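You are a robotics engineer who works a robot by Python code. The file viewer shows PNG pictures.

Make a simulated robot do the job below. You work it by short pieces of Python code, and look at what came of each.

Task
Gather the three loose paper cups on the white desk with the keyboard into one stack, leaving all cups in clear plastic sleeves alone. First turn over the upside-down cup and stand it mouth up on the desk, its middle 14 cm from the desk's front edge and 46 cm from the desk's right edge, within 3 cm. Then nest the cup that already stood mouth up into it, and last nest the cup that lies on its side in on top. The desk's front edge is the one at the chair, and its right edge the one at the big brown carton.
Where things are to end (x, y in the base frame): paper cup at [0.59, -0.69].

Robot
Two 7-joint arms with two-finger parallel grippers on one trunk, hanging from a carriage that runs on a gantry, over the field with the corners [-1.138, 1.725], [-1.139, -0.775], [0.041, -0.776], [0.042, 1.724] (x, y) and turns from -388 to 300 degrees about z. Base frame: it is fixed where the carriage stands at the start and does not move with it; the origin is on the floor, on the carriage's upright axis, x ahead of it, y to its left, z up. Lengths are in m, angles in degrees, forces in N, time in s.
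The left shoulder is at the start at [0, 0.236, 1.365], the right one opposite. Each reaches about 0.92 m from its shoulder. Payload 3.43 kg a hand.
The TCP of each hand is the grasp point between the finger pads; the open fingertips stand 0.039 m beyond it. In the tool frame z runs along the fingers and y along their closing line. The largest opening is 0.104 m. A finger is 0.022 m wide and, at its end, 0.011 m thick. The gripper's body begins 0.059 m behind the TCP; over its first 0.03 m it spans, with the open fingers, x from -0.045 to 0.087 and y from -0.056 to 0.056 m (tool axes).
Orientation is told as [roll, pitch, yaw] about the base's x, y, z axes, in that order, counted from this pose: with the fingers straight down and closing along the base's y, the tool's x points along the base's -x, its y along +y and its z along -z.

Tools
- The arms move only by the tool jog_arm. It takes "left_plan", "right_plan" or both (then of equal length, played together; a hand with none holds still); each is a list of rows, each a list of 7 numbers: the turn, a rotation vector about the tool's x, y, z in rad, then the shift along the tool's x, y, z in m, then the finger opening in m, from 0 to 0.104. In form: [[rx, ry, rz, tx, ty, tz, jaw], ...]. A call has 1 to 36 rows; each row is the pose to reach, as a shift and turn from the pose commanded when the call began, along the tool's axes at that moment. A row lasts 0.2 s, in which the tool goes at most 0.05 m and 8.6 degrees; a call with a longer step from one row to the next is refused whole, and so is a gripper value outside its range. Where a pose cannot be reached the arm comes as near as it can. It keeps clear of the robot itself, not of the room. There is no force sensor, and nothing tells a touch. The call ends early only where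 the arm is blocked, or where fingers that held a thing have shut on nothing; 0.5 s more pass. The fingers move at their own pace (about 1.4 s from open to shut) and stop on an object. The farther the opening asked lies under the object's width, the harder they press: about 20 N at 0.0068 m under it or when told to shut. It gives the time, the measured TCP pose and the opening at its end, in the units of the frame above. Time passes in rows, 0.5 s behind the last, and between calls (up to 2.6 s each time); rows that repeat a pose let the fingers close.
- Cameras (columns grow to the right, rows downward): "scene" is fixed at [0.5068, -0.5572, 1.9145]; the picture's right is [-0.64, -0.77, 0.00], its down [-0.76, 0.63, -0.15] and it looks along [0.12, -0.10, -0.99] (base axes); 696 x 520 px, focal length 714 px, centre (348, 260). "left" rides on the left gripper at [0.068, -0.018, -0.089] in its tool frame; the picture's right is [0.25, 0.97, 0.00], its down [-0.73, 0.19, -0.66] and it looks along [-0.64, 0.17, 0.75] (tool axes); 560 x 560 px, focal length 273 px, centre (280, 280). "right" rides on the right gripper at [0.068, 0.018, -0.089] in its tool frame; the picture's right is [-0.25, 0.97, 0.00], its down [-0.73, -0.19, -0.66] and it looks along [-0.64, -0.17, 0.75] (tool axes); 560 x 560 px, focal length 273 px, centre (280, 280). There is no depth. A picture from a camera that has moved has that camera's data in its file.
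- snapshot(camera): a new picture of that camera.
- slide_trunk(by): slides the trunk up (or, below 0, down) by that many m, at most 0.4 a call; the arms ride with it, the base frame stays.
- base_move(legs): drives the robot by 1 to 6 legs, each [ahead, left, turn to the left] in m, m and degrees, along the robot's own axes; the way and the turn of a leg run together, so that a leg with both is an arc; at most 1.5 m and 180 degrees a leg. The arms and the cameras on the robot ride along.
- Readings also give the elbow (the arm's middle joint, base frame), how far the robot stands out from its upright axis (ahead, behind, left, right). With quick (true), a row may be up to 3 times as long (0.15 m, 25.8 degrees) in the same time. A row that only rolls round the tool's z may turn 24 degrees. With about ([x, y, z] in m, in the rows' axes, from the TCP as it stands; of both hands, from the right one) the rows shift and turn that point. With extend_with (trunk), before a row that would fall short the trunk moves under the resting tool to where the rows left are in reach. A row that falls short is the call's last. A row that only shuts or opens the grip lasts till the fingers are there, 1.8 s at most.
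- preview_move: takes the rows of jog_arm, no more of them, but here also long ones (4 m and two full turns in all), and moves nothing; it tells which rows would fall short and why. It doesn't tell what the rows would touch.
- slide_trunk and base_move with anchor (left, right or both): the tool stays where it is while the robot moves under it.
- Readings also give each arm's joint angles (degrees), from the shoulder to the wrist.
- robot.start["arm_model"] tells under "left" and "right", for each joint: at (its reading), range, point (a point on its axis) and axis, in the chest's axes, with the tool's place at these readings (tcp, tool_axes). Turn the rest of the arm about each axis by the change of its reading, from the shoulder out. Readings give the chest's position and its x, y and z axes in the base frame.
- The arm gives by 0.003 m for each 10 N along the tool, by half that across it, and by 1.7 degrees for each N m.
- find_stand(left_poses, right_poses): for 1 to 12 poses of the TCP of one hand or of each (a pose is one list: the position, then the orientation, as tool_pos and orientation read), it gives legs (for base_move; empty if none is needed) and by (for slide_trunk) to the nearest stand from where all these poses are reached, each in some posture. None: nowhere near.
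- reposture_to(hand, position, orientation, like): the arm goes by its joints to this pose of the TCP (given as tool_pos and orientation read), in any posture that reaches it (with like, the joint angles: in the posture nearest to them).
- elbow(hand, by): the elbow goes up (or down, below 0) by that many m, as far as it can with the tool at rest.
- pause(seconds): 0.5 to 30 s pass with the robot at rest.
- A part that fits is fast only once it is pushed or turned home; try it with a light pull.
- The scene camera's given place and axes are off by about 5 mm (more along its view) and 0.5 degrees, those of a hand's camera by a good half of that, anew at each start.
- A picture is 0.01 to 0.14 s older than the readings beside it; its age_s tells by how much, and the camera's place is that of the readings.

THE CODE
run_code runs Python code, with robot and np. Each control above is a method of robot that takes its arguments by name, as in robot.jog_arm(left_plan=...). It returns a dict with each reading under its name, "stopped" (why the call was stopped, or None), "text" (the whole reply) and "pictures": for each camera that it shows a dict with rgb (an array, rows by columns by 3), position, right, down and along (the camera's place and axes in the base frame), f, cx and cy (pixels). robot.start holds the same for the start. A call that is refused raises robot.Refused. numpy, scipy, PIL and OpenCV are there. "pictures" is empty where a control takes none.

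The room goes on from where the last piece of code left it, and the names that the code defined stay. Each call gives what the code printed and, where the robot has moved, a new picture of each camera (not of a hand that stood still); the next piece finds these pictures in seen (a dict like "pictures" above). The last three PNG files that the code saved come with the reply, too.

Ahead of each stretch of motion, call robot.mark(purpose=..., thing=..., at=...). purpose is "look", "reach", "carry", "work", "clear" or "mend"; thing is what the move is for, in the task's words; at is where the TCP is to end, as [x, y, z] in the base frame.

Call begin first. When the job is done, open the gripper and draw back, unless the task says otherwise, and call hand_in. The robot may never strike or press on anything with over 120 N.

Request:
begin()

```text
The code runs in /workdir/runs/start0.
clock: 0.0
left_tool_pos: [0.3295, -0.0181, 1.1057]
left_orientation: [0.0, 0.0, 0.1]
left_width: 0.1044
left_joint angles: [-37.5, -34.3, 91.5, 60.8, 105.8, 163.9, 143.3]
left_elbow: [0.0508, 0.1955, 1.1788]
right_tool_pos: [0.3815, -0.4196, 1.0427]
right_orientation: [0.1, 0.0, 0.0]
right_width: 0.104
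right_joint angles: [25.6, -21.0, 60.7, 78.4, 105.8, 163.9, 80.2]
right_elbow: [0.0674, -0.2691, 1.1152]
trunk travel left (down, up): [-0.379, 0.261]
robot x, y, heading: [0.0011, -0.0024, 0.0]
stands out: [0.437, 0.161, 0.377, 0.485]
chest position: [0.0002, -0.0006, 1.365]
chest axes: [[1.0, 0.0, 0.0], [0.0, 1.0, 0.0], [0.0, 0.0, 1.0]]
at 0 s; pictures: scene, right, left
```

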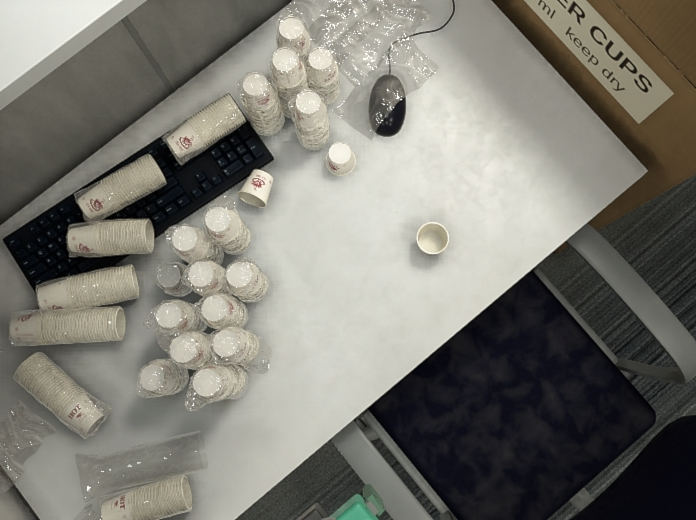

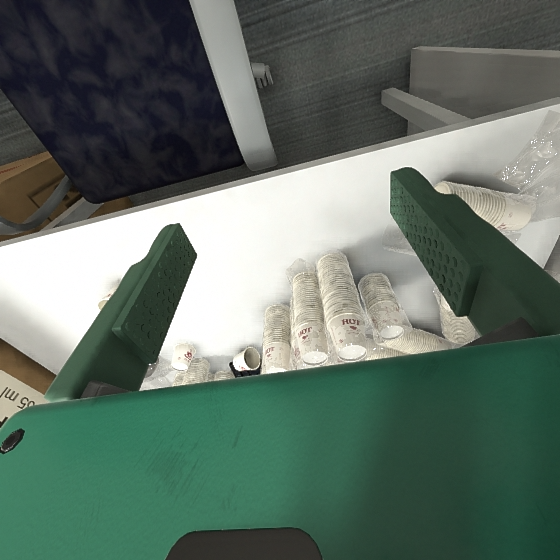

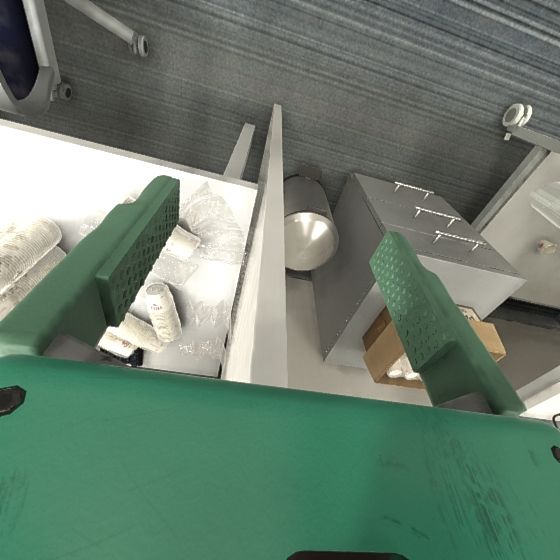

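```python
import pprint
s=robot.start
print(s.keys())
for k,v in s.items():
    if k not in('pictures','text'): print(k, v)
for c,p in s['pictures'].items():
    print(c,{k:v for k,v in p.items() if k!='rgb'})
from PIL import Image
im=Image.fromarray(s['pictures']['scene']['rgb'])
im.crop((200,90,480,300)).resize((1120,840),Image.LANCZOS).save('a.png')
im.resize((1392,1040),Image.LANCZOS).save('b.png')
Image.fromarray(s['pictures']['right']['rgb']).crop((80,230,420,410)).resize((1360,720),Image.LANCZOS).save('c.png')
```

```text
dict_keys(['stopped', 'text', 'clock', 'left_tool_pos', 'left_orientation', 'left_width', 'left_joint angles', 'left_elbow', 'right_tool_pos', 'right_orientation', 'right_width', 'right_joint angles', 'right_elbow', 'trunk travel left (down, up)', 'robot x, y, heading', 'stands out', 'chest position', 'chest axes', 'pictures', 'arm_model'])
stopped None
clock 0.0
left_tool_pos [0.3295, -0.0181, 1.1057]
left_orientation [0.0, 0.0, 0.1]
left_width 0.1044
left_joint angles [-37.5, -34.3, 91.5, 60.8, 105.8, 163.9, 143.3]
left_elbow [0.0508, 0.1955, 1.1788]
right_tool_pos [0.3815, -0.4196, 1.0427]
right_orientation [0.1, 0.0, 0.0]
right_width 0.104
right_joint angles [25.6, -21.0, 60.7, 78.4, 105.8, 163.9, 80.2]
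right_elbow [0.0674, -0.2691, 1.1152]
trunk travel left (down, up) [-0.379, 0.261]
robot x, y, heading [0.0011, -0.0024, 0.0]
stands out [0.437, 0.161, 0.377, 0.485]
chest position [0.0002, -0.0006, 1.365]
chest axes [[1.0, 0.0, 0.0], [0.0, 1.0, 0.0], [0.0, 0.0, 1.0]]
arm_model {'left': {'at': [-37.5, -34.31, 91.52, 60.84, 105.82, 163.86, 143.32], 'range': [[-107.0, 107.0], [-66.0, 124.0], [-26.0, 95.0], [2.0, 147.0], [-164.0, 164.0], [-164.0, 164.0], [-172.0, 172.0]], 'point': [[0.0, 0.2359, 0.1028], [0.0, 0.2359, 0.0], [-0.0723, 0.2914, -0.1335], [0.0517, 0.1963, -0.1896], [0.15, 0.1208, -0.166], [0.3293, -0.0168, -0.0456], [0.3294, -0.0168, -0.1156]], 'axis': [[0.0, 0.0, 1.0], [-0.6087, -0.7934, 0.0], [-0.6087, -0.7934, 0.0], [-0.6087, -0.7934, 0.0], [-0.7002, 0.5372, -0.4703], [-0.5173, 0.6945, 0.5], [-0.0002, 0.0001, 1.0]], 'slides': [False, False, False, False, False, False, False], 'tcp': [0.3294, -0.0168, -0.2601], 'tool_axes': [[-1.0, 0.0, -0.0002], [0.0, 1.0, -0.0001], [0.0002, -0.0001, -1.0]]}, 'right': {'at': [25.63, -21.02, 60.66, 78.41, 105.83, 163.87, 80.2], 'range': [[-107.0, 107.0], [-66.0, 124.0], [-26.0, 95.0], [2.0, 147.0], [-164.0, 164.0], [-164.0, 164.0], [-172.0, 172.0]], 'point': [[0.0, -0.2359, 0.1028], [0.0, -0.2359, 0.0], [-0.0523, -0.2108, -0.1509], [0.0668, -0.268, -0.2515], [0.1786, -0.3216, -0.2279], [0.3823, -0.4194, -0.1075], [0.3824, -0.4194, -0.1775]], 'axis': [[0.0, 0.0, -1.0], [-0.4326, -0.9016, 0.0], [-0.4326, -0.9016, 0.0], [-0.4326, -0.9016, 0.0], [0.7957, -0.3818, 0.4703], [0.8534, -0.1475, -0.5], [0.0002, 0.0, -1.0]], 'slides': [False, False, False, False, False, False, False], 'tcp': [0.3824, -0.4194, -0.322], 'tool_axes': [[-1.0, 0.0001, -0.0002], [0.0001, 1.0, 0.0], [0.0002, 0.0, -1.0]]}}
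scene {'position': array([ 0.5068, -0.5572,  1.9145]), 'right': array([-0.6376, -0.7704,  0.    ]), 'down': array([-0.7616,  0.6303, -0.1508]), 'along': array([ 0.1162, -0.0962, -0.9886]), 'f': 714.3, 'cx': 348.0, 'cy': 260.0, 'age_s': 0.129}
right {'position': array([ 0.3156, -0.4014,  1.1312]), 'right': array([2.529e-01, 9.675e-01, 3.000e-04]), 'down': array([ 0.729 , -0.1907,  0.6574]), 'along': array([ 0.6361, -0.1661, -0.7535]), 'f': 273.4, 'cx': 280.0, 'cy': 280.0, 'age_s': 0.125}
left {'position': array([ 0.2613, -0.0328,  1.1937]), 'right': array([-0.254 ,  0.9672, -0.0012]), 'down': array([0.7287, 0.1922, 0.6572]), 'along': array([ 0.6359,  0.1661, -0.7537]), 'f': 273.4, 'cx': 280.0, 'cy': 280.0, 'age_s': 0.101}
at 0 s; pictures: a.png, b.png, c.png
```

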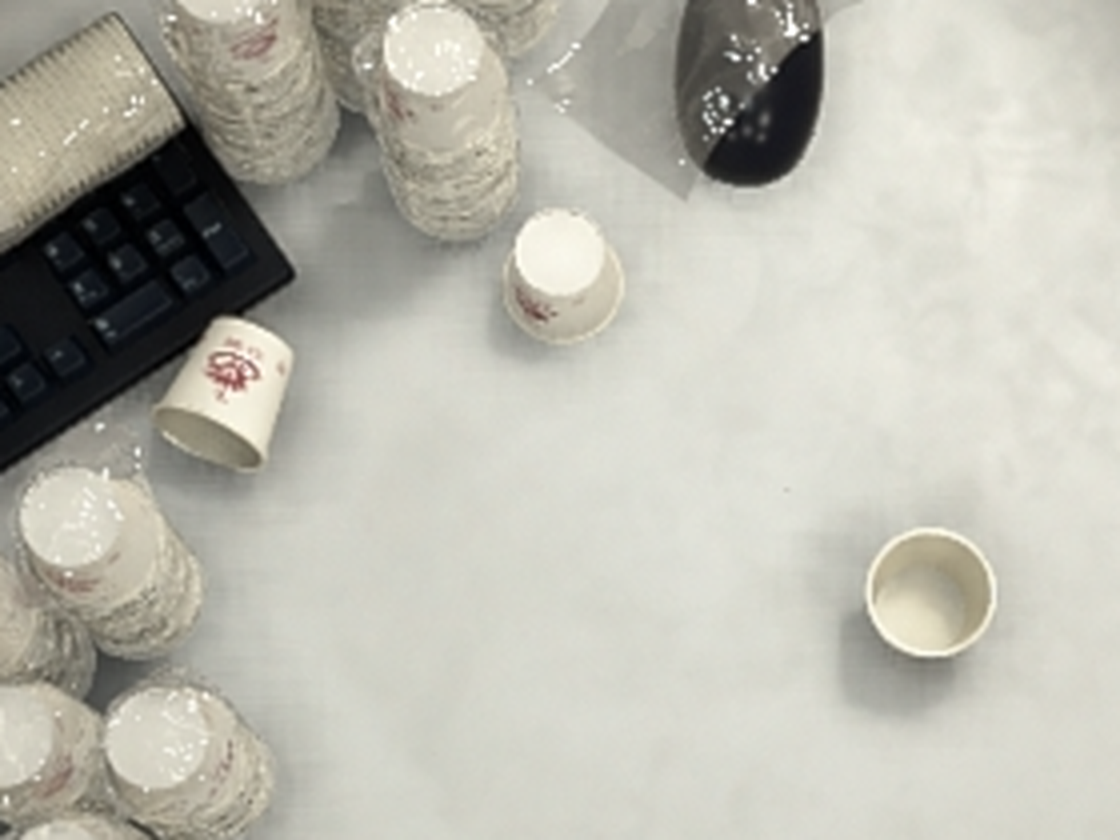

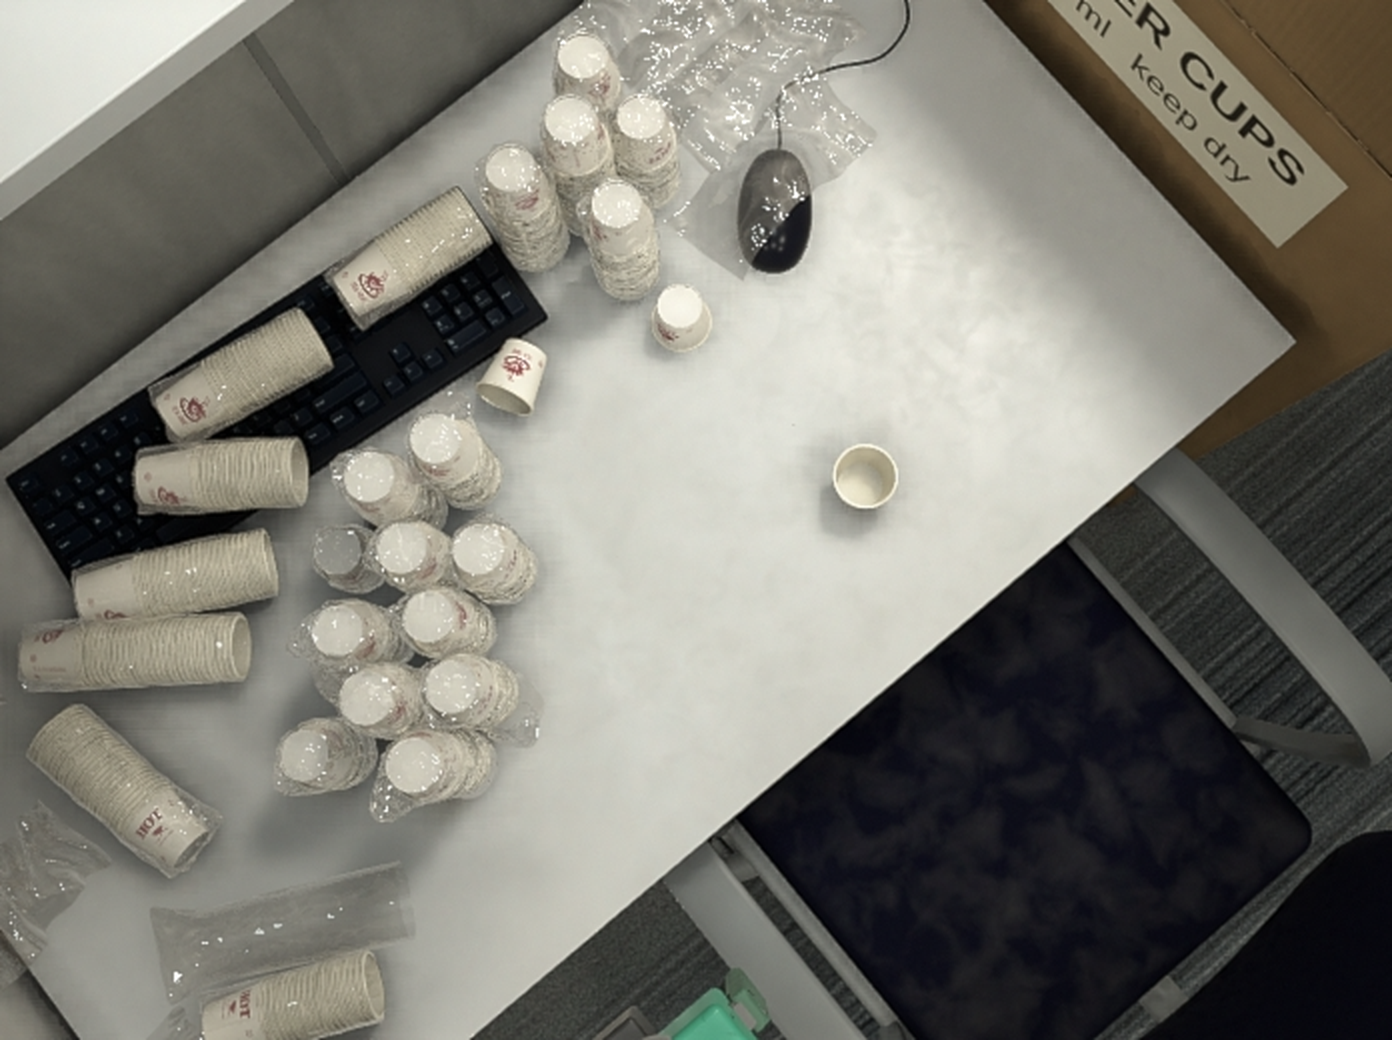

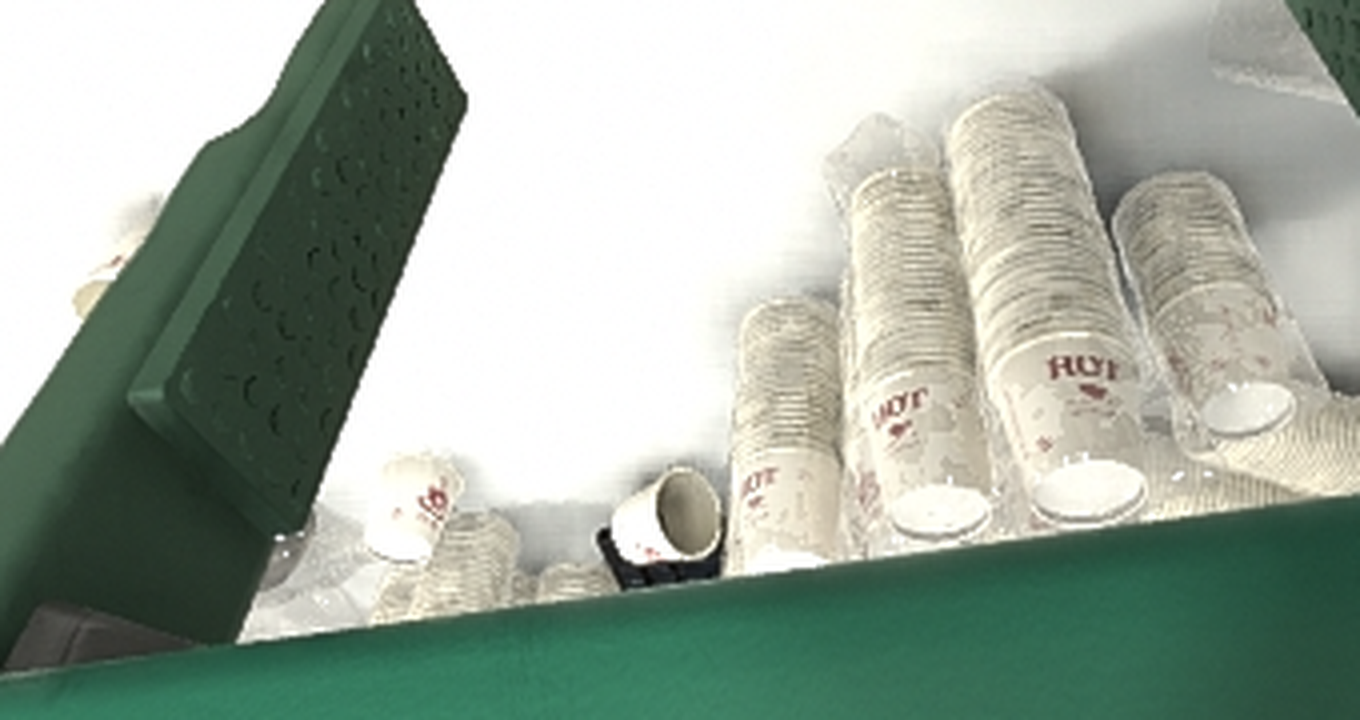

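```python
P0=s['pictures']
def ray(p,u,v):
    d=np.array(p['along'])+np.array(p['right'])*(u-p['cx'])/p['f']+np.array(p['down'])*(v-p['cy'])/p['f']
    return np.array(p['position']),d/np.linalg.norm(d)
def onz(p,u,v,z):
    o,d=ray(p,u,v); return o+d*(z-o[2])/d[2]
def proj(p,X):
    X=np.atleast_2d(X)-p['position']
    a=X@p['along']
    return np.stack([p['cx']+p['f']*(X@p['right'])/a,p['cy']+p['f']*(X@p['down'])/a],-1)
def tri(*obs):
    A=np.zeros((3,3));b=np.zeros(3);R=[]
    for p,u,v in obs:
        o,d=ray(p,u,v);M=np.eye(3)-np.outer(d,d);A+=M;b+=M@o;R.append((o,M))
    X=np.linalg.solve(A,b)
    return X,[round(float(np.linalg.norm(M@(X-o))),4) for o,M in R]
np.set_printoptions(precision=4,suppress=True)
S,Rr,L=P0['scene'],P0['right'],P0['left']
print('lying mouth',tri((S,200+209/4,90+438/4),(Rr,80+690/4,230+513/4)))
print('inverted top',tri((S,200+559/4,90+252/4),(Rr,80+398/4,230+549/4)))
print('stack top',tri((S,413/2,765/2),(Rr,80+1088/4,230+490/4)))
print('stack top',tri((S,452/2,686/2),(Rr,80+940/4,230+512/4)))
print('stack top',tri((S,305/2,757/2),(Rr,80+1249/4,230+408/4)))
for z in (0.70,0.72,0.74,0.76):
    print(z,onz(S,647.5,171,z),onz(S,236,519.5,z),onz(Rr,0,246,z),onz(Rr,280,176,z),onz(Rr,555,104,z),onz(S,492,0,z))
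def crop(p,box,k,name):
    im=Image.fromarray(p['rgb']).crop(box); im=im.resize((im.width*k,im.height*k),Image.BICUBIC); im.save(name); return im
crop(Rr,(0,80,560,280),3,'a.png')
```

```text
lying mouth (array([ 0.8189, -0.6044,  0.7815]), [0.0072, 0.0072])
inverted top (array([ 0.7849, -0.7618,  0.7996]), [0.0064, 0.0064])
stack top (array([ 0.6151, -0.3936,  0.9366]), [0.005, 0.005])
stack top (array([ 0.6434, -0.4436,  0.918 ]), [0.0061, 0.0061])
stack top (array([ 0.6755, -0.3267,  0.8731]), [0.0052, 0.0052])
0.7 [ 0.4364 -1.1805  0.7   ] [ 0.4364 -0.262   0.7   ] [ 0.4634 -0.9862  0.7   ] [ 0.4698 -0.4416  0.7   ] [ 0.47   -0.0606  0.7   ] [ 0.8513 -1.1828  0.7   ]
0.72 [ 0.4375 -1.1703  0.72  ] [ 0.4375 -0.2669  0.72  ] [ 0.4566 -0.9591  0.72  ] [ 0.4626 -0.4397  0.72  ] [ 0.4628 -0.0764  0.72  ] [ 0.8457 -1.1725  0.72  ]
0.74 [ 0.4387 -1.16    0.74  ] [ 0.4387 -0.2718  0.74  ] [ 0.4497 -0.932   0.74  ] [ 0.4555 -0.4379  0.74  ] [ 0.4557 -0.0922  0.74  ] [ 0.84   -1.1622  0.74  ]
0.76 [ 0.4398 -1.1497  0.76  ] [ 0.4398 -0.2766  0.76  ] [ 0.4429 -0.9048  0.76  ] [ 0.4483 -0.436   0.76  ] [ 0.4485 -0.108   0.76  ] [ 0.8343 -1.1519  0.76  ]
at 0 s; pictures: a.png
```

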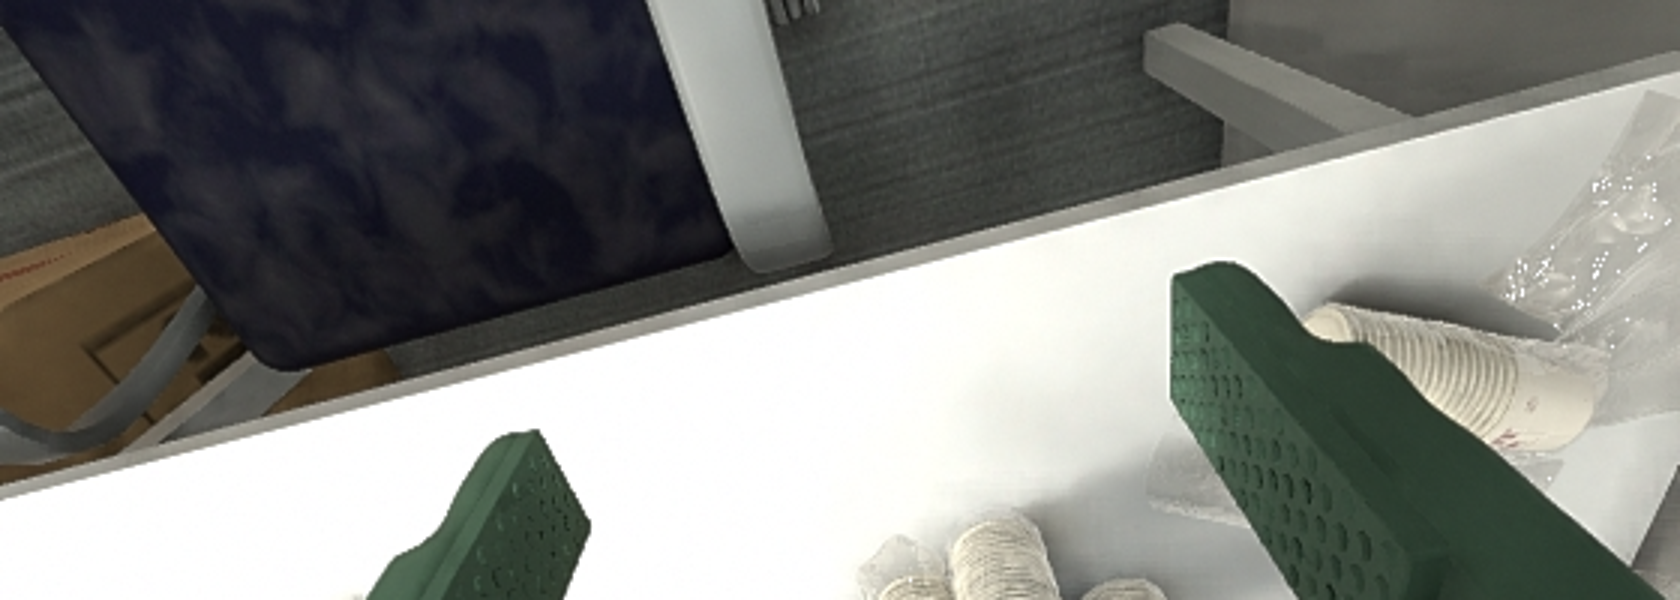

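```python
from scipy.spatial.transform import Rotation as Rot, Slerp
from scipy.optimize import least_squares
import cv2
# average several stills for less grain
def avg(cam,n=6):
    ps=[robot.snapshot(camera=cam)['pictures'][cam] for _ in range(n)]
    p=dict(ps[0]); p['rgb']=np.mean([q['rgb'].astype(float) for q in ps],0).round().astype(np.uint8); return p
S=avg('scene'); Rr=avg('right'); L=avg('left')
S0,R0,L0=S,Rr,L
crop(S,(130,130,300,320),6,'a.png')
crop(S,(225,0,425,190),6,'b.png')
crop(S,(120,280,290,420),6,'c.png')
for z in (0.5,0.7,0.9,1.0,1.1):
    print(z,onz(S,690,416,z),onz(S,650,440,z),onz(S,580,519,z))
print(onz(S,590,235,0.68),onz(S,690,375,0.68),onz(S,345,430,0.68))
print('shelf',[ (z,onz(S,0,108,z),onz(S,145,0,z)) for z in (1.0,1.1,1.2,1.3,1.4)])
print('back',onz(S,0,223,.75),onz(S,290,3,.75))
```

```text
0.5 [ 0.0147 -1.0106  0.5   ] [ 0.031  -0.9197  0.5   ] [ 0.0092 -0.717   0.5   ]
0.7 [ 0.0843 -0.9465  0.7   ] [ 0.0983 -0.8684  0.7   ] [ 0.0795 -0.6944  0.7   ]
0.9 [ 0.1538 -0.8824  0.9   ] [ 0.1656 -0.8172  0.9   ] [ 0.1499 -0.6718  0.9   ]
1.0 [ 0.1886 -0.8503  1.    ] [ 0.1992 -0.7916  1.    ] [ 0.1851 -0.6605  1.    ]
1.1 [ 0.2234 -0.8183  1.1   ] [ 0.2328 -0.7659  1.1   ] [ 0.2202 -0.6492  1.1   ]
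[ 0.415  -1.0333  0.68  ] [ 0.1269 -1.0003  0.68  ] [ 0.4316 -0.4885  0.68  ]
shelf [(1.0, array([ 1.0698, -0.4186,  1.    ]), array([ 1.0696, -0.6617,  1.    ])), (1.1, array([ 1.0083, -0.4337,  1.1   ]), array([ 1.0081, -0.6503,  1.1   ])), (1.2, array([ 0.9467, -0.4489,  1.2   ]), array([ 0.9465, -0.6388,  1.2   ])), (1.3, array([ 0.8851, -0.464 ,  1.3   ]), array([ 0.885 , -0.6274,  1.3   ])), (1.4, array([ 0.8236, -0.4792,  1.4   ]), array([ 0.8234, -0.616 ,  1.4   ]))]
back [ 1.0604 -0.2645  0.75  ] [ 1.0577 -0.8818  0.75  ]
at 0 s; pictures: a.png, b.png, c.png
```

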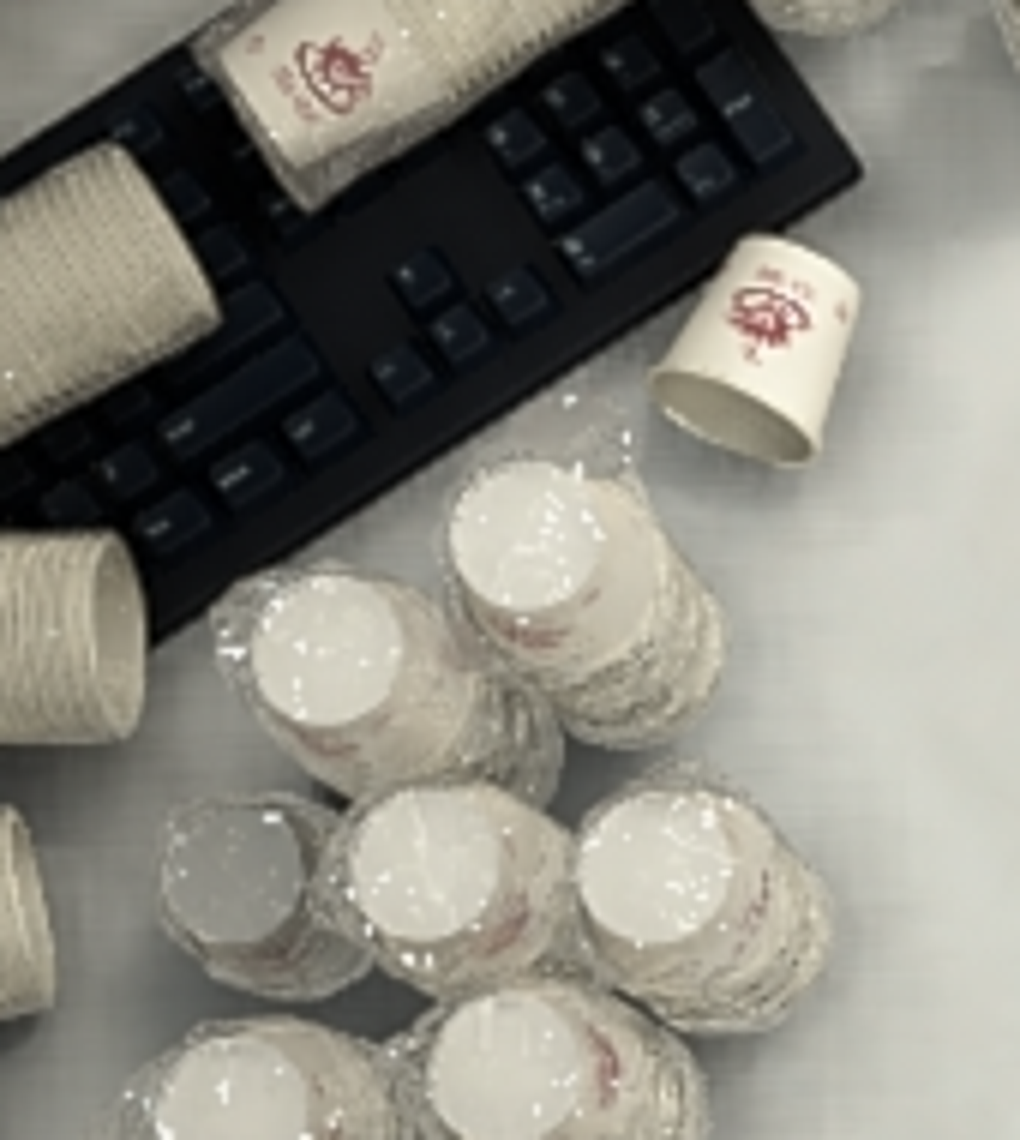

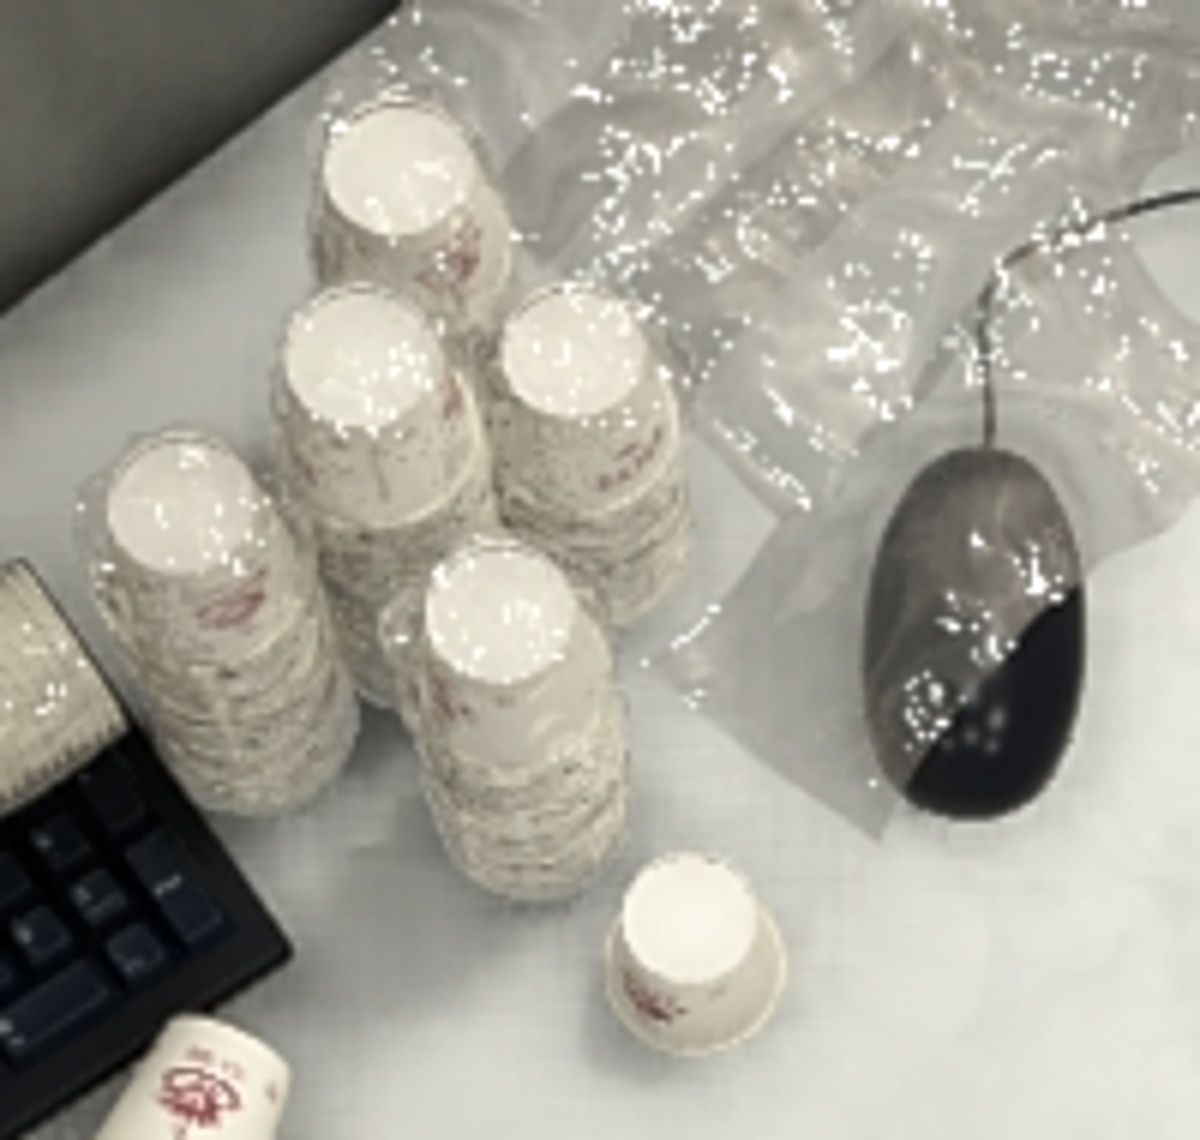

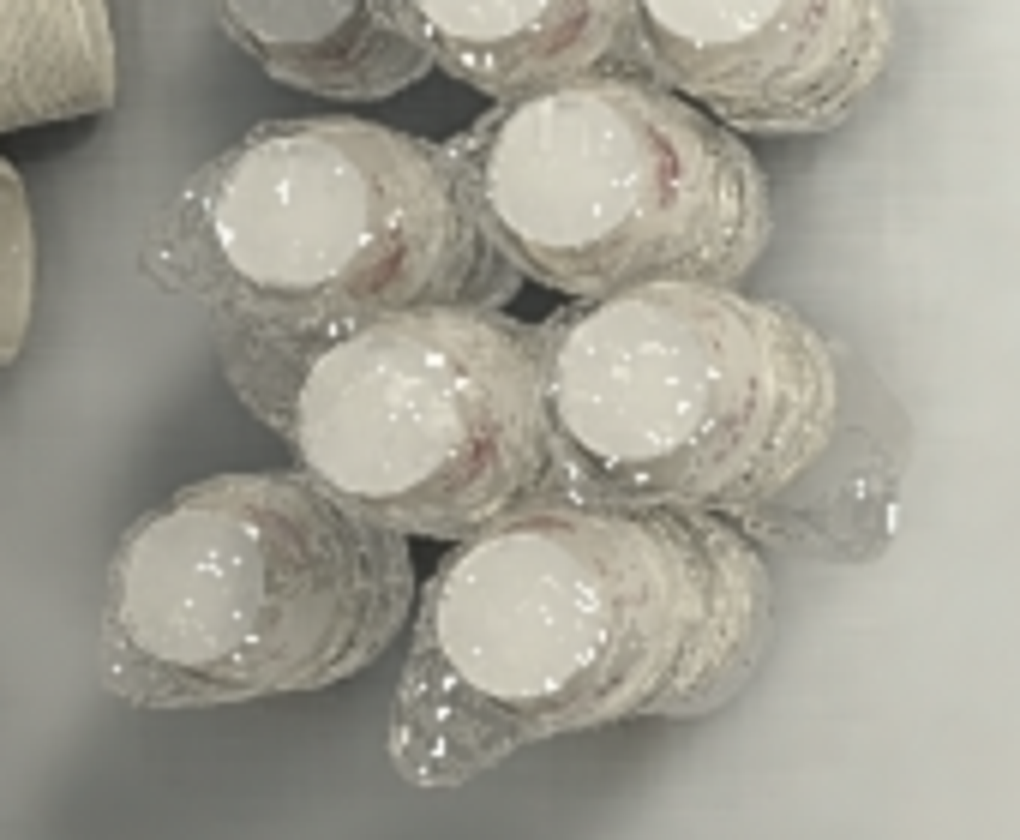

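```python
def zoom(p,c,h,k):
    box=(int(c[0]-h),int(c[1]-h),int(c[0]+h),int(c[1]+h))
    im=Image.fromarray(p['rgb']).crop(box); return im.resize((im.width*k,im.height*k),Image.BICUBIC),box
ims=[zoom(S,c,25,12) for c in [(341,160),(433,238),(256,188)]]
W=Image.new('RGB',(1800,600))
for i,(im,b) in enumerate(ims): W.paste(im,(600*i,0)); print(b)
W.save('a.png')
ims=[zoom(Rr,c,25,12) for c in [(183,357),(110,295),(247,359)]]
W=Image.new('RGB',(1800,600))
for i,(im,b) in enumerate(ims): W.paste(im,(600*i,0)); print(b)
W.save('b.png')
```

```text
(316, 135, 366, 185)
(408, 213, 458, 263)
(231, 163, 281, 213)
(158, 332, 208, 382)
(85, 270, 135, 320)
(222, 334, 272, 384)
at 0 s; pictures: a.png, b.png
```

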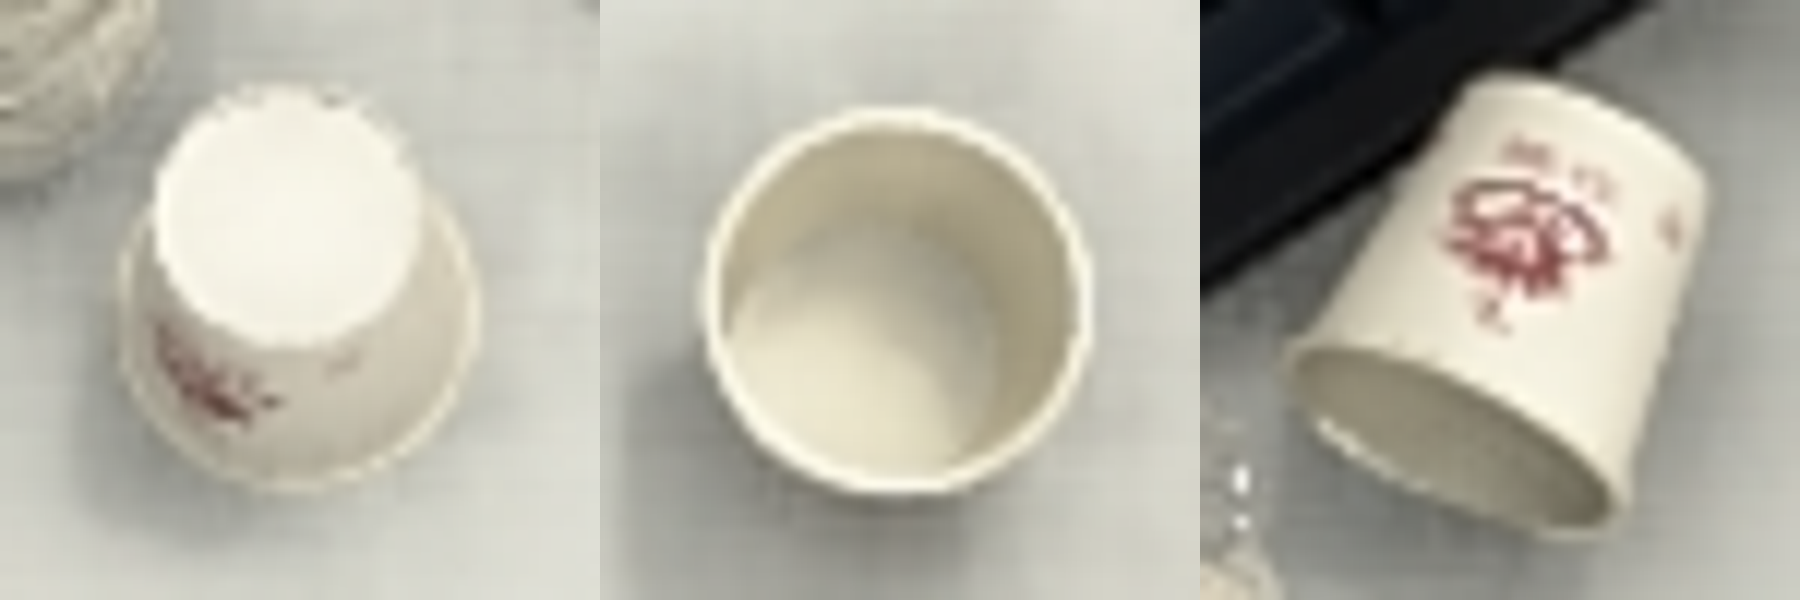

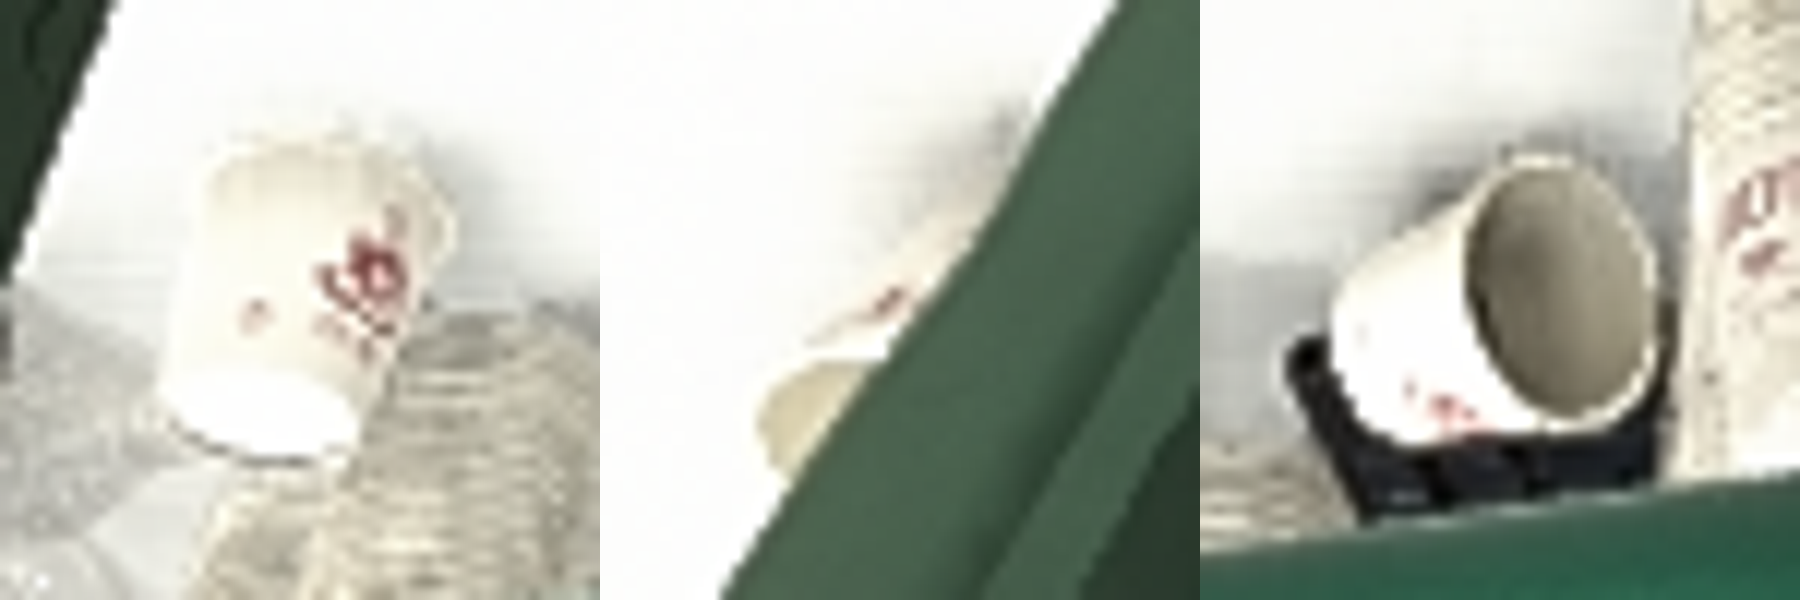

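```python
def adj(p,e):
    q=dict(p); Rm=Rot.from_rotvec(e[:3]).as_matrix()
    for k in('right','down','along'): q[k]=Rm@p[k]
    q['position']=p['position']+e[3:6]; return q
def circle(c,a,r,n=180):
    a=np.array(a,float);a/=np.linalg.norm(a)
    u=np.cross(a,[0.3,0.5,0.81]);u/=np.linalg.norm(u);v=np.cross(a,u)
    t=np.linspace(0,2*np.pi,n+1)
    return np.array(c)+r*(np.outer(np.cos(t),u)+np.outer(np.sin(t),v))
def polyd(poly,pts):
    A=poly[:-1];B=poly[1:];D=B-A;out=[];cen=poly.mean(0)
    for q in pts:
        t=np.clip(((q-A)*D).sum(1)/((D*D).sum(1)+1e-12),0,1);N=A+D*t[:,None];d=np.linalg.norm(N-q,axis=1);i=d.argmin()
        out.append(d[i]*np.sign((q-N[i])@(N[i]-cen)))
    return np.array(out)
def pts(box,k,l,off=0): return np.array([[box[0]+(x-off)/k,box[1]+y/k] for x,y in l])
A_top_S=pts((316,135),12,[(154,215),(288,88),(422,218),(290,350),(192,308),(385,310),(195,125),(383,125)])
A_rim_S=pts((316,135),12,[(114,310),(298,494),(484,315),(168,440),(430,443),(135,230),(455,215)])
B_rim_S=pts((408,213),12,[(702,300),(898,106),(1095,300),(898,496),(760,162),(1037,163),(760,438),(1037,438)],600)
C_rim_S=pts((231,163),12,[(1283,365),(1340,335),(1440,353),(1560,418),(1632,505),(1580,538),(1470,517),(1340,445)],1200)
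C_bot_S=pts((231,163),12,[(1470,85),(1520,70),(1600,92),(1675,140),(1708,190)],1200)
A_top_R=pts((158,332),12,[(160,400),(230,368),(320,385),(360,430),(285,458),(200,438)])
A_rim_R=pts((158,332),12,[(200,170),(290,128),(400,155),(458,225)])
C_rim_R=pts((222,334),12,[(1535,152),(1620,195),(1665,310),(1630,410),(1570,428),(1490,375),(1453,265),(1475,185)],1200)
edgeS=[(647.5,171),(236,519.5)]; edgeR=[(0,80+497/3),(280,80+288/3),(560,80+76/3)]
edgeL=[(0,124),(256,187)]
def cupC(x,y,psi,zd,Rt,Rb,H):
    al=np.arctan2(Rt-Rb,H); a=np.array([np.cos(psi)*np.cos(al),np.sin(psi)*np.cos(al),np.sin(al)])
    b=np.array([x,y,zd+Rb*np.cos(al)]); return b,a
def res(x):
    zd,Rt,Rb,H,ax,ay,bx,by,cx,cy,psi,xe=x[:12]; s_=adj(S0,x[12:18]); r_=adj(R0,x[18:24]); Z=[0,0,1]
    b,a=cupC(cx,cy,psi,zd,Rt,Rb,H); o=[]
    for cam,P,c,n,r in [(s_,A_top_S,[ax,ay,zd+H],Z,Rb),(s_,A_rim_S,[ax,ay,zd+.001],Z,Rt),(s_,B_rim_S,[bx,by,zd+H],Z,Rt),(s_,C_rim_S,b+a*H,a,Rt),(s_,C_bot_S,b,a,Rb),
        (r_,A_top_R,[ax,ay,zd+H],Z,Rb),(r_,A_rim_R,[ax,ay,zd+.001],Z,Rt),(r_,C_rim_R,b+a*H,a,Rt)]:
        o+=list(polyd(proj(cam,circle(c,n,r)),P)/0.4)
    for u,v in edgeS: o.append((onz(s_,u,v,zd)[0]-xe)/0.001)
    for u,v in edgeR: o.append((onz(r_,u,v,zd)[0]-xe)/0.001)
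    o.append((xe-0.45)/0.003)
    o.append((onz(s_,647.5,171,zd)[1]+1.15)/0.003); o.append((onz(s_,647.5,171,zd)[1]-onz(s_,492,0,zd)[1])/0.0015)
    o+=list(x[12:15]/0.006)+list(x[15:18]/np.array([.004,.004,.008]))+list(x[18:21]/0.0035)+list(x[21:24]/0.002)
    return np.array(o)
x0=np.r_[0.75,.025,.0175,.05,.785,-.76,.58,-.78,.83,-.65,1.9,.45,np.zeros(12)]
r=least_squares(res,x0,x_scale=0.01); X=r.x; print(X, r.cost); print(np.sqrt(np.diag(np.linalg.inv(r.jac.T@r.jac))))
Sc=adj(S0,X[12:18]); ZD,RT,RB,H=X[:4]
bC,aC=cupC(*X[8:11],ZD,RT,RB,H); print(bC,aC,bC+aC*H,np.degrees(X[10]))
# stacks: top centre px, top diameter px
st={'s1':((130+525/6,130+535/6),150/6),'s2':((130+327/6,130+650/6),150/6),'s3':((130+655/6,130+868/6),152/6),'s4':((130+425/6,130+863/6),152/6),'s5':((130+232/6,130+875/6),138/6),
's6':((120+567/6,280+170/6),155/6),'s7':((120+292/6,280+212/6),150/6),'s8':((120+632/6,280+382/6),155/6),'s9':((120+380/6,280+416/6),162/6),'s10':((120+520/6,280+616/6),165/6),'s11':((120+192/6,280+585/6),148/6),
't1':((225+500/6,612/6),146/6),'t2':((225+183/6,505/6),148/6),'t3':((225+362/6,355/6),150/6),'t4':((225+573/6,350/6),143/6),'t5':((225+398/6,168/6),146/6)}
for k,((u,v),d) in st.items():
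    dep=714.3*2*RB/d; o,dd=ray(Sc,u,v); print(k,o+dd*dep/(dd@Sc['along']))
print('feet',onz(Sc,130+635/6,130+655/6,ZD),onz(Sc,130+735/6,130+938/6,ZD),onz(Sc,225+535/6,810/6,ZD),onz(Sc,225+265/6,725/6,ZD))
print('kbd',onz(Sc,130+862/6,130+178/6,ZD+.005),onz(Sc,130+160/6,130+645/6,ZD+.005))
```

```text
[ 0.7476  0.0263  0.0181  0.0473  0.7947 -0.7604  0.5913 -0.7851  0.8549
 -0.643   2.0928  0.4504  0.0053 -0.0059  0.0013  0.0045  0.0029  0.0062
 -0.0055  0.0018  0.007  -0.0013 -0.0014 -0.0004] 21.822187806682678
[0.0039 0.0002 0.0002 0.0005 0.0028 0.0019 0.0022 0.0019 0.0032 0.002
 0.0117 0.0018 0.003  0.0029 0.0014 0.0032 0.0034 0.0044 0.0029 0.0032
 0.0017 0.0017 0.0019 0.002 ]
[ 0.8549 -0.643   0.7654] [-0.4912  0.854   0.1714] [ 0.8317 -0.6026  0.7735] 119.90801158559363
s1 [ 0.8027 -0.5398  0.9098]
s2 [ 0.812  -0.4855  0.906 ]
s3 [ 0.7189 -0.5139  0.9109]
s4 [ 0.7546 -0.4725  0.9115]
s5 [ 0.8091 -0.4232  0.809 ]
s6 [ 0.7009 -0.4584  0.9235]
s7 [ 0.7418 -0.3977  0.8892]
s8 [ 0.6536 -0.4389  0.9159]
s9 [ 0.6775 -0.3957  0.9586]
s10 [ 0.6216 -0.3947  0.9692]
s11 [ 0.691  -0.3193  0.8616]
t1 [ 0.8574 -0.7533  0.9076]
t2 [ 0.9219 -0.7073  0.9258]
t3 [ 0.9165 -0.7613  0.9443]
t4 [ 0.9033 -0.8134  0.8962]
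t5 [ 0.9572 -0.8031  0.9245]
feet [ 0.803  -0.5401  0.7476] [ 0.723  -0.5124  0.7476] [ 0.8598 -0.7551  0.7476] [ 0.9287 -0.7117  0.7476]
kbd [ 0.8684 -0.6741  0.7526] [ 0.8882 -0.4402  0.7526]
at 0 s; pictures: none, as the robot has not moved
```

```python
AM=robot.start['arm_model']['right']
q0=np.array(AM['at']); QR=np.array(AM['range']); PT=np.array(AM['point']); AX=np.array(AM['axis']); AX/=np.linalg.norm(AX,axis=1)[:,None]
R_ref=np.diag([-1.,1,-1])
def fk(q):
    Rm=np.eye(3);t=np.zeros(3);P=[]
    for i in range(7):
        P.append(Rm@PT[i]+t)
        Ri=Rot.from_rotvec(AX[i]*np.radians(q[i]-q0[i])).as_matrix()
        t=t+Rm@(PT[i]-Ri@PT[i]);Rm=Rm@Ri
    return Rm@np.array(AM['tcp'])+t,Rm@R_ref,np.array(P)
def ik(p,Rm,qs,chest):
    cp,cR=chest; pl=cR.T@(p-cp); Rl=cR.T@Rm; mid=QR.mean(1); hw=(QR[:,1]-QR[:,0])/2
    def f(q):
        a,b,_=fk(q); return np.r_[(a-pl)*1000,Rot.from_matrix(b@Rl.T).as_rotvec()*300,(q-qs)*0.01,((q-mid)/hw)**3*0.3]
    r=least_squares(f,np.clip(qs,QR[:,0]+.01,QR[:,1]-.01),bounds=(QR[:,0],QR[:,1]),max_nfev=60)
    return r.x,np.linalg.norm(r.fun[:6]),(cR@fk(r.x)[2].T).T+cp
def ori(psi,t,beta=0):
    psi,t=np.radians([psi,t]); e=np.array([np.cos(psi),np.sin(psi),0]); Z=np.array([0,0,1.])
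    z=e*np.sin(t)-Z*np.cos(t); x=e*np.cos(t)+Z*np.sin(t); M=np.stack([x,np.cross(z,x),z],1)
    return Rot.from_rotvec(e*np.radians(beta)).as_matrix()@M
def rpy(M): return Rot.from_matrix(M@R_ref.T).as_euler('xyz',degrees=True)
def fromrpy(o): return Rot.from_euler('xyz',o,degrees=True).as_matrix()@R_ref
def tcp(g,M,e=0.03): return np.array(g)-M[:,2]*e
def Rz(h): return Rot.from_euler('z',h,degrees=True).as_matrix()
keys=[('preA',(0.75,-0.77,0.85),ori(195,-45)),('A',(0.795,-0.76,0.775),ori(195,-45)),('up',(0.72,-0.73,0.87),ori(205,-40)),('lay',(0.61,-0.68,0.77),ori(305,55)),('re',(0.61,-0.68,0.77),ori(305,-35)),('put',(0.59,-0.69,0.775),ori(305,45)),
('B',(0.591,-0.785,0.795),ori(305,0)),('Bn',(0.59,-0.69,0.81),ori(305,0)),('preC',(0.80,-0.65,0.87),ori(300,0,-15)),('C',(0.843,-0.623,0.77),ori(300,0,-15)),('Cup',(0.78,-0.66,0.82),ori(300,0,-15)),('layC',(0.68,-0.72,0.77),ori(320,0,-15)),('reC',(0.68,-0.72,0.77),ori(320,55)),('Cn',(0.59,-0.69,0.82),ori(320,-25))]
print(ori(300,0,-15)[:,2],ori(300,0,15)[:,2])
def trial(keys,y0,h,z,verbose=True):
    ch=(np.array([0.035,y0,z]),Rz(h)); q=q0.copy(); p,M,_=fk(q); p=ch[1]@p+ch[0]; M=ch[1]@M
    for n,g,M2 in keys:
        p2=tcp(g,M2); sl=Slerp([0,1],Rot.from_matrix([M,M2])); em=0
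        for u in np.linspace(0,1,7)[1:]:
            q,e,P=ik(p+(p2-p)*u,sl(u).as_matrix(),q,ch); em=max(em,e)
        p,M=p2,M2
        print(n,q.round(0),round(em,1),'J3',P[2].round(2),'elb',P[3].round(2),'wr',P[5].round(2),round(np.linalg.norm(P[5]-P[1]),3))
keys=[(n,g,M) if not n in('preC','C','Cup','layC') else (n,g,ori(320 if n=='layC' else 300,0,15)) for n,g,M in keys]
trial(keys,-0.55,55,1.365)
print(robot.find_stand(right_poses=[list(map(float,np.r_[tcp(g,M),rpy(M)])) for n,g,M in keys[1:13]])['text'])
```

```text
[-0.2241 -0.1294 -0.9659] [ 0.2241  0.1294 -0.9659]
preA [ 64.   1. -13. 112. 164.  73. 139.] 79.0 J3 [ 0.23 -0.69  1.2 ] elb [ 0.23 -0.69  1.04] wr [ 0.6  -0.75  1.06] 0.488
A [ 60.   7. -13.  91. 164.  53. 153.] 87.6 J3 [ 0.25 -0.69  1.2 ] elb [ 0.27 -0.69  1.04] wr [ 0.64 -0.72  0.97] 0.57
up [ 65.   1. -13. 117. 164.  92. 120.] 86.7 J3 [ 0.23 -0.69  1.2 ] elb [ 0.23 -0.69  1.04] wr [ 0.6  -0.75  1.1 ] 0.462
lay [ 23. -12.  -3.  91.  95.  95.  72.] 15.3 J3 [ 0.2  -0.7   1.21] elb [ 0.2  -0.71  1.04] wr [ 0.5  -0.52  0.91] 0.554
re [ 68.  10.   6.  66. 151. 138.  -9.] 0.0 J3 [ 0.25 -0.69  1.21] elb [ 0.33 -0.71  1.06] wr [ 0.69 -0.79  0.97] 0.618
put [ 27. -21.   4.  97. 106.  93.  64.] 0.0 J3 [ 0.18 -0.71  1.21] elb [ 0.17 -0.72  1.05] wr [ 0.49 -0.55  0.95] 0.511
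B [ 70. -14.  13.  95. 141. 116.   1.] 0.0 J3 [ 0.19 -0.68  1.21] elb [ 0.23 -0.68  1.05] wr [ 0.59 -0.79  1.04] 0.497
Bn [ 56. -16.  13. 100. 139. 120.  14.] 0.0 J3 [ 0.18 -0.68  1.21] elb [ 0.21 -0.69  1.05] wr [ 0.59 -0.69  1.05] 0.477
preC [ 55.  14.  10.  76. 154. 106.  28.] 0.0 J3 [ 0.27 -0.69  1.21] elb [ 0.37 -0.68  1.08] wr [ 0.75 -0.68  1.11] 0.578
C [ 52.  36. -13.  58. 164.  81.  38.] 1.5 J3 [ 0.32 -0.68  1.23] elb [ 0.42 -0.67  1.1 ] wr [ 0.79 -0.65  1.01] 0.665
Cup [ 56.  12.   5.  77. 158.  98.  29.] 0.0 J3 [ 0.26 -0.69  1.21] elb [ 0.35 -0.69  1.06] wr [ 0.73 -0.69  1.06] 0.585
layC [ 66.  -2.   7.  86. 163.  99.  -3.] 0.0 J3 [ 0.22 -0.68  1.2 ] elb [ 0.27 -0.69  1.04] wr [ 0.64 -0.77  1.01] 0.552
reC [ 38. -15.   2.  88. 105.  65.  66.] 0.0 J3 [ 0.19 -0.7   1.21] elb [ 0.19 -0.7   1.04] wr [ 0.53 -0.59  0.91] 0.552
Cn [ 64.  -7.  26.  73. 132. 150. -28.] 0.0 J3 [ 0.21 -0.68  1.2 ] elb [ 0.3  -0.7   1.06] wr [ 0.67 -0.76  1.04] 0.551
legs: [[0.0377, -0.4498, 0.0], [0.0, 0.0, 60.0]]
by: -0.2
at 0 s; pictures: scene
```

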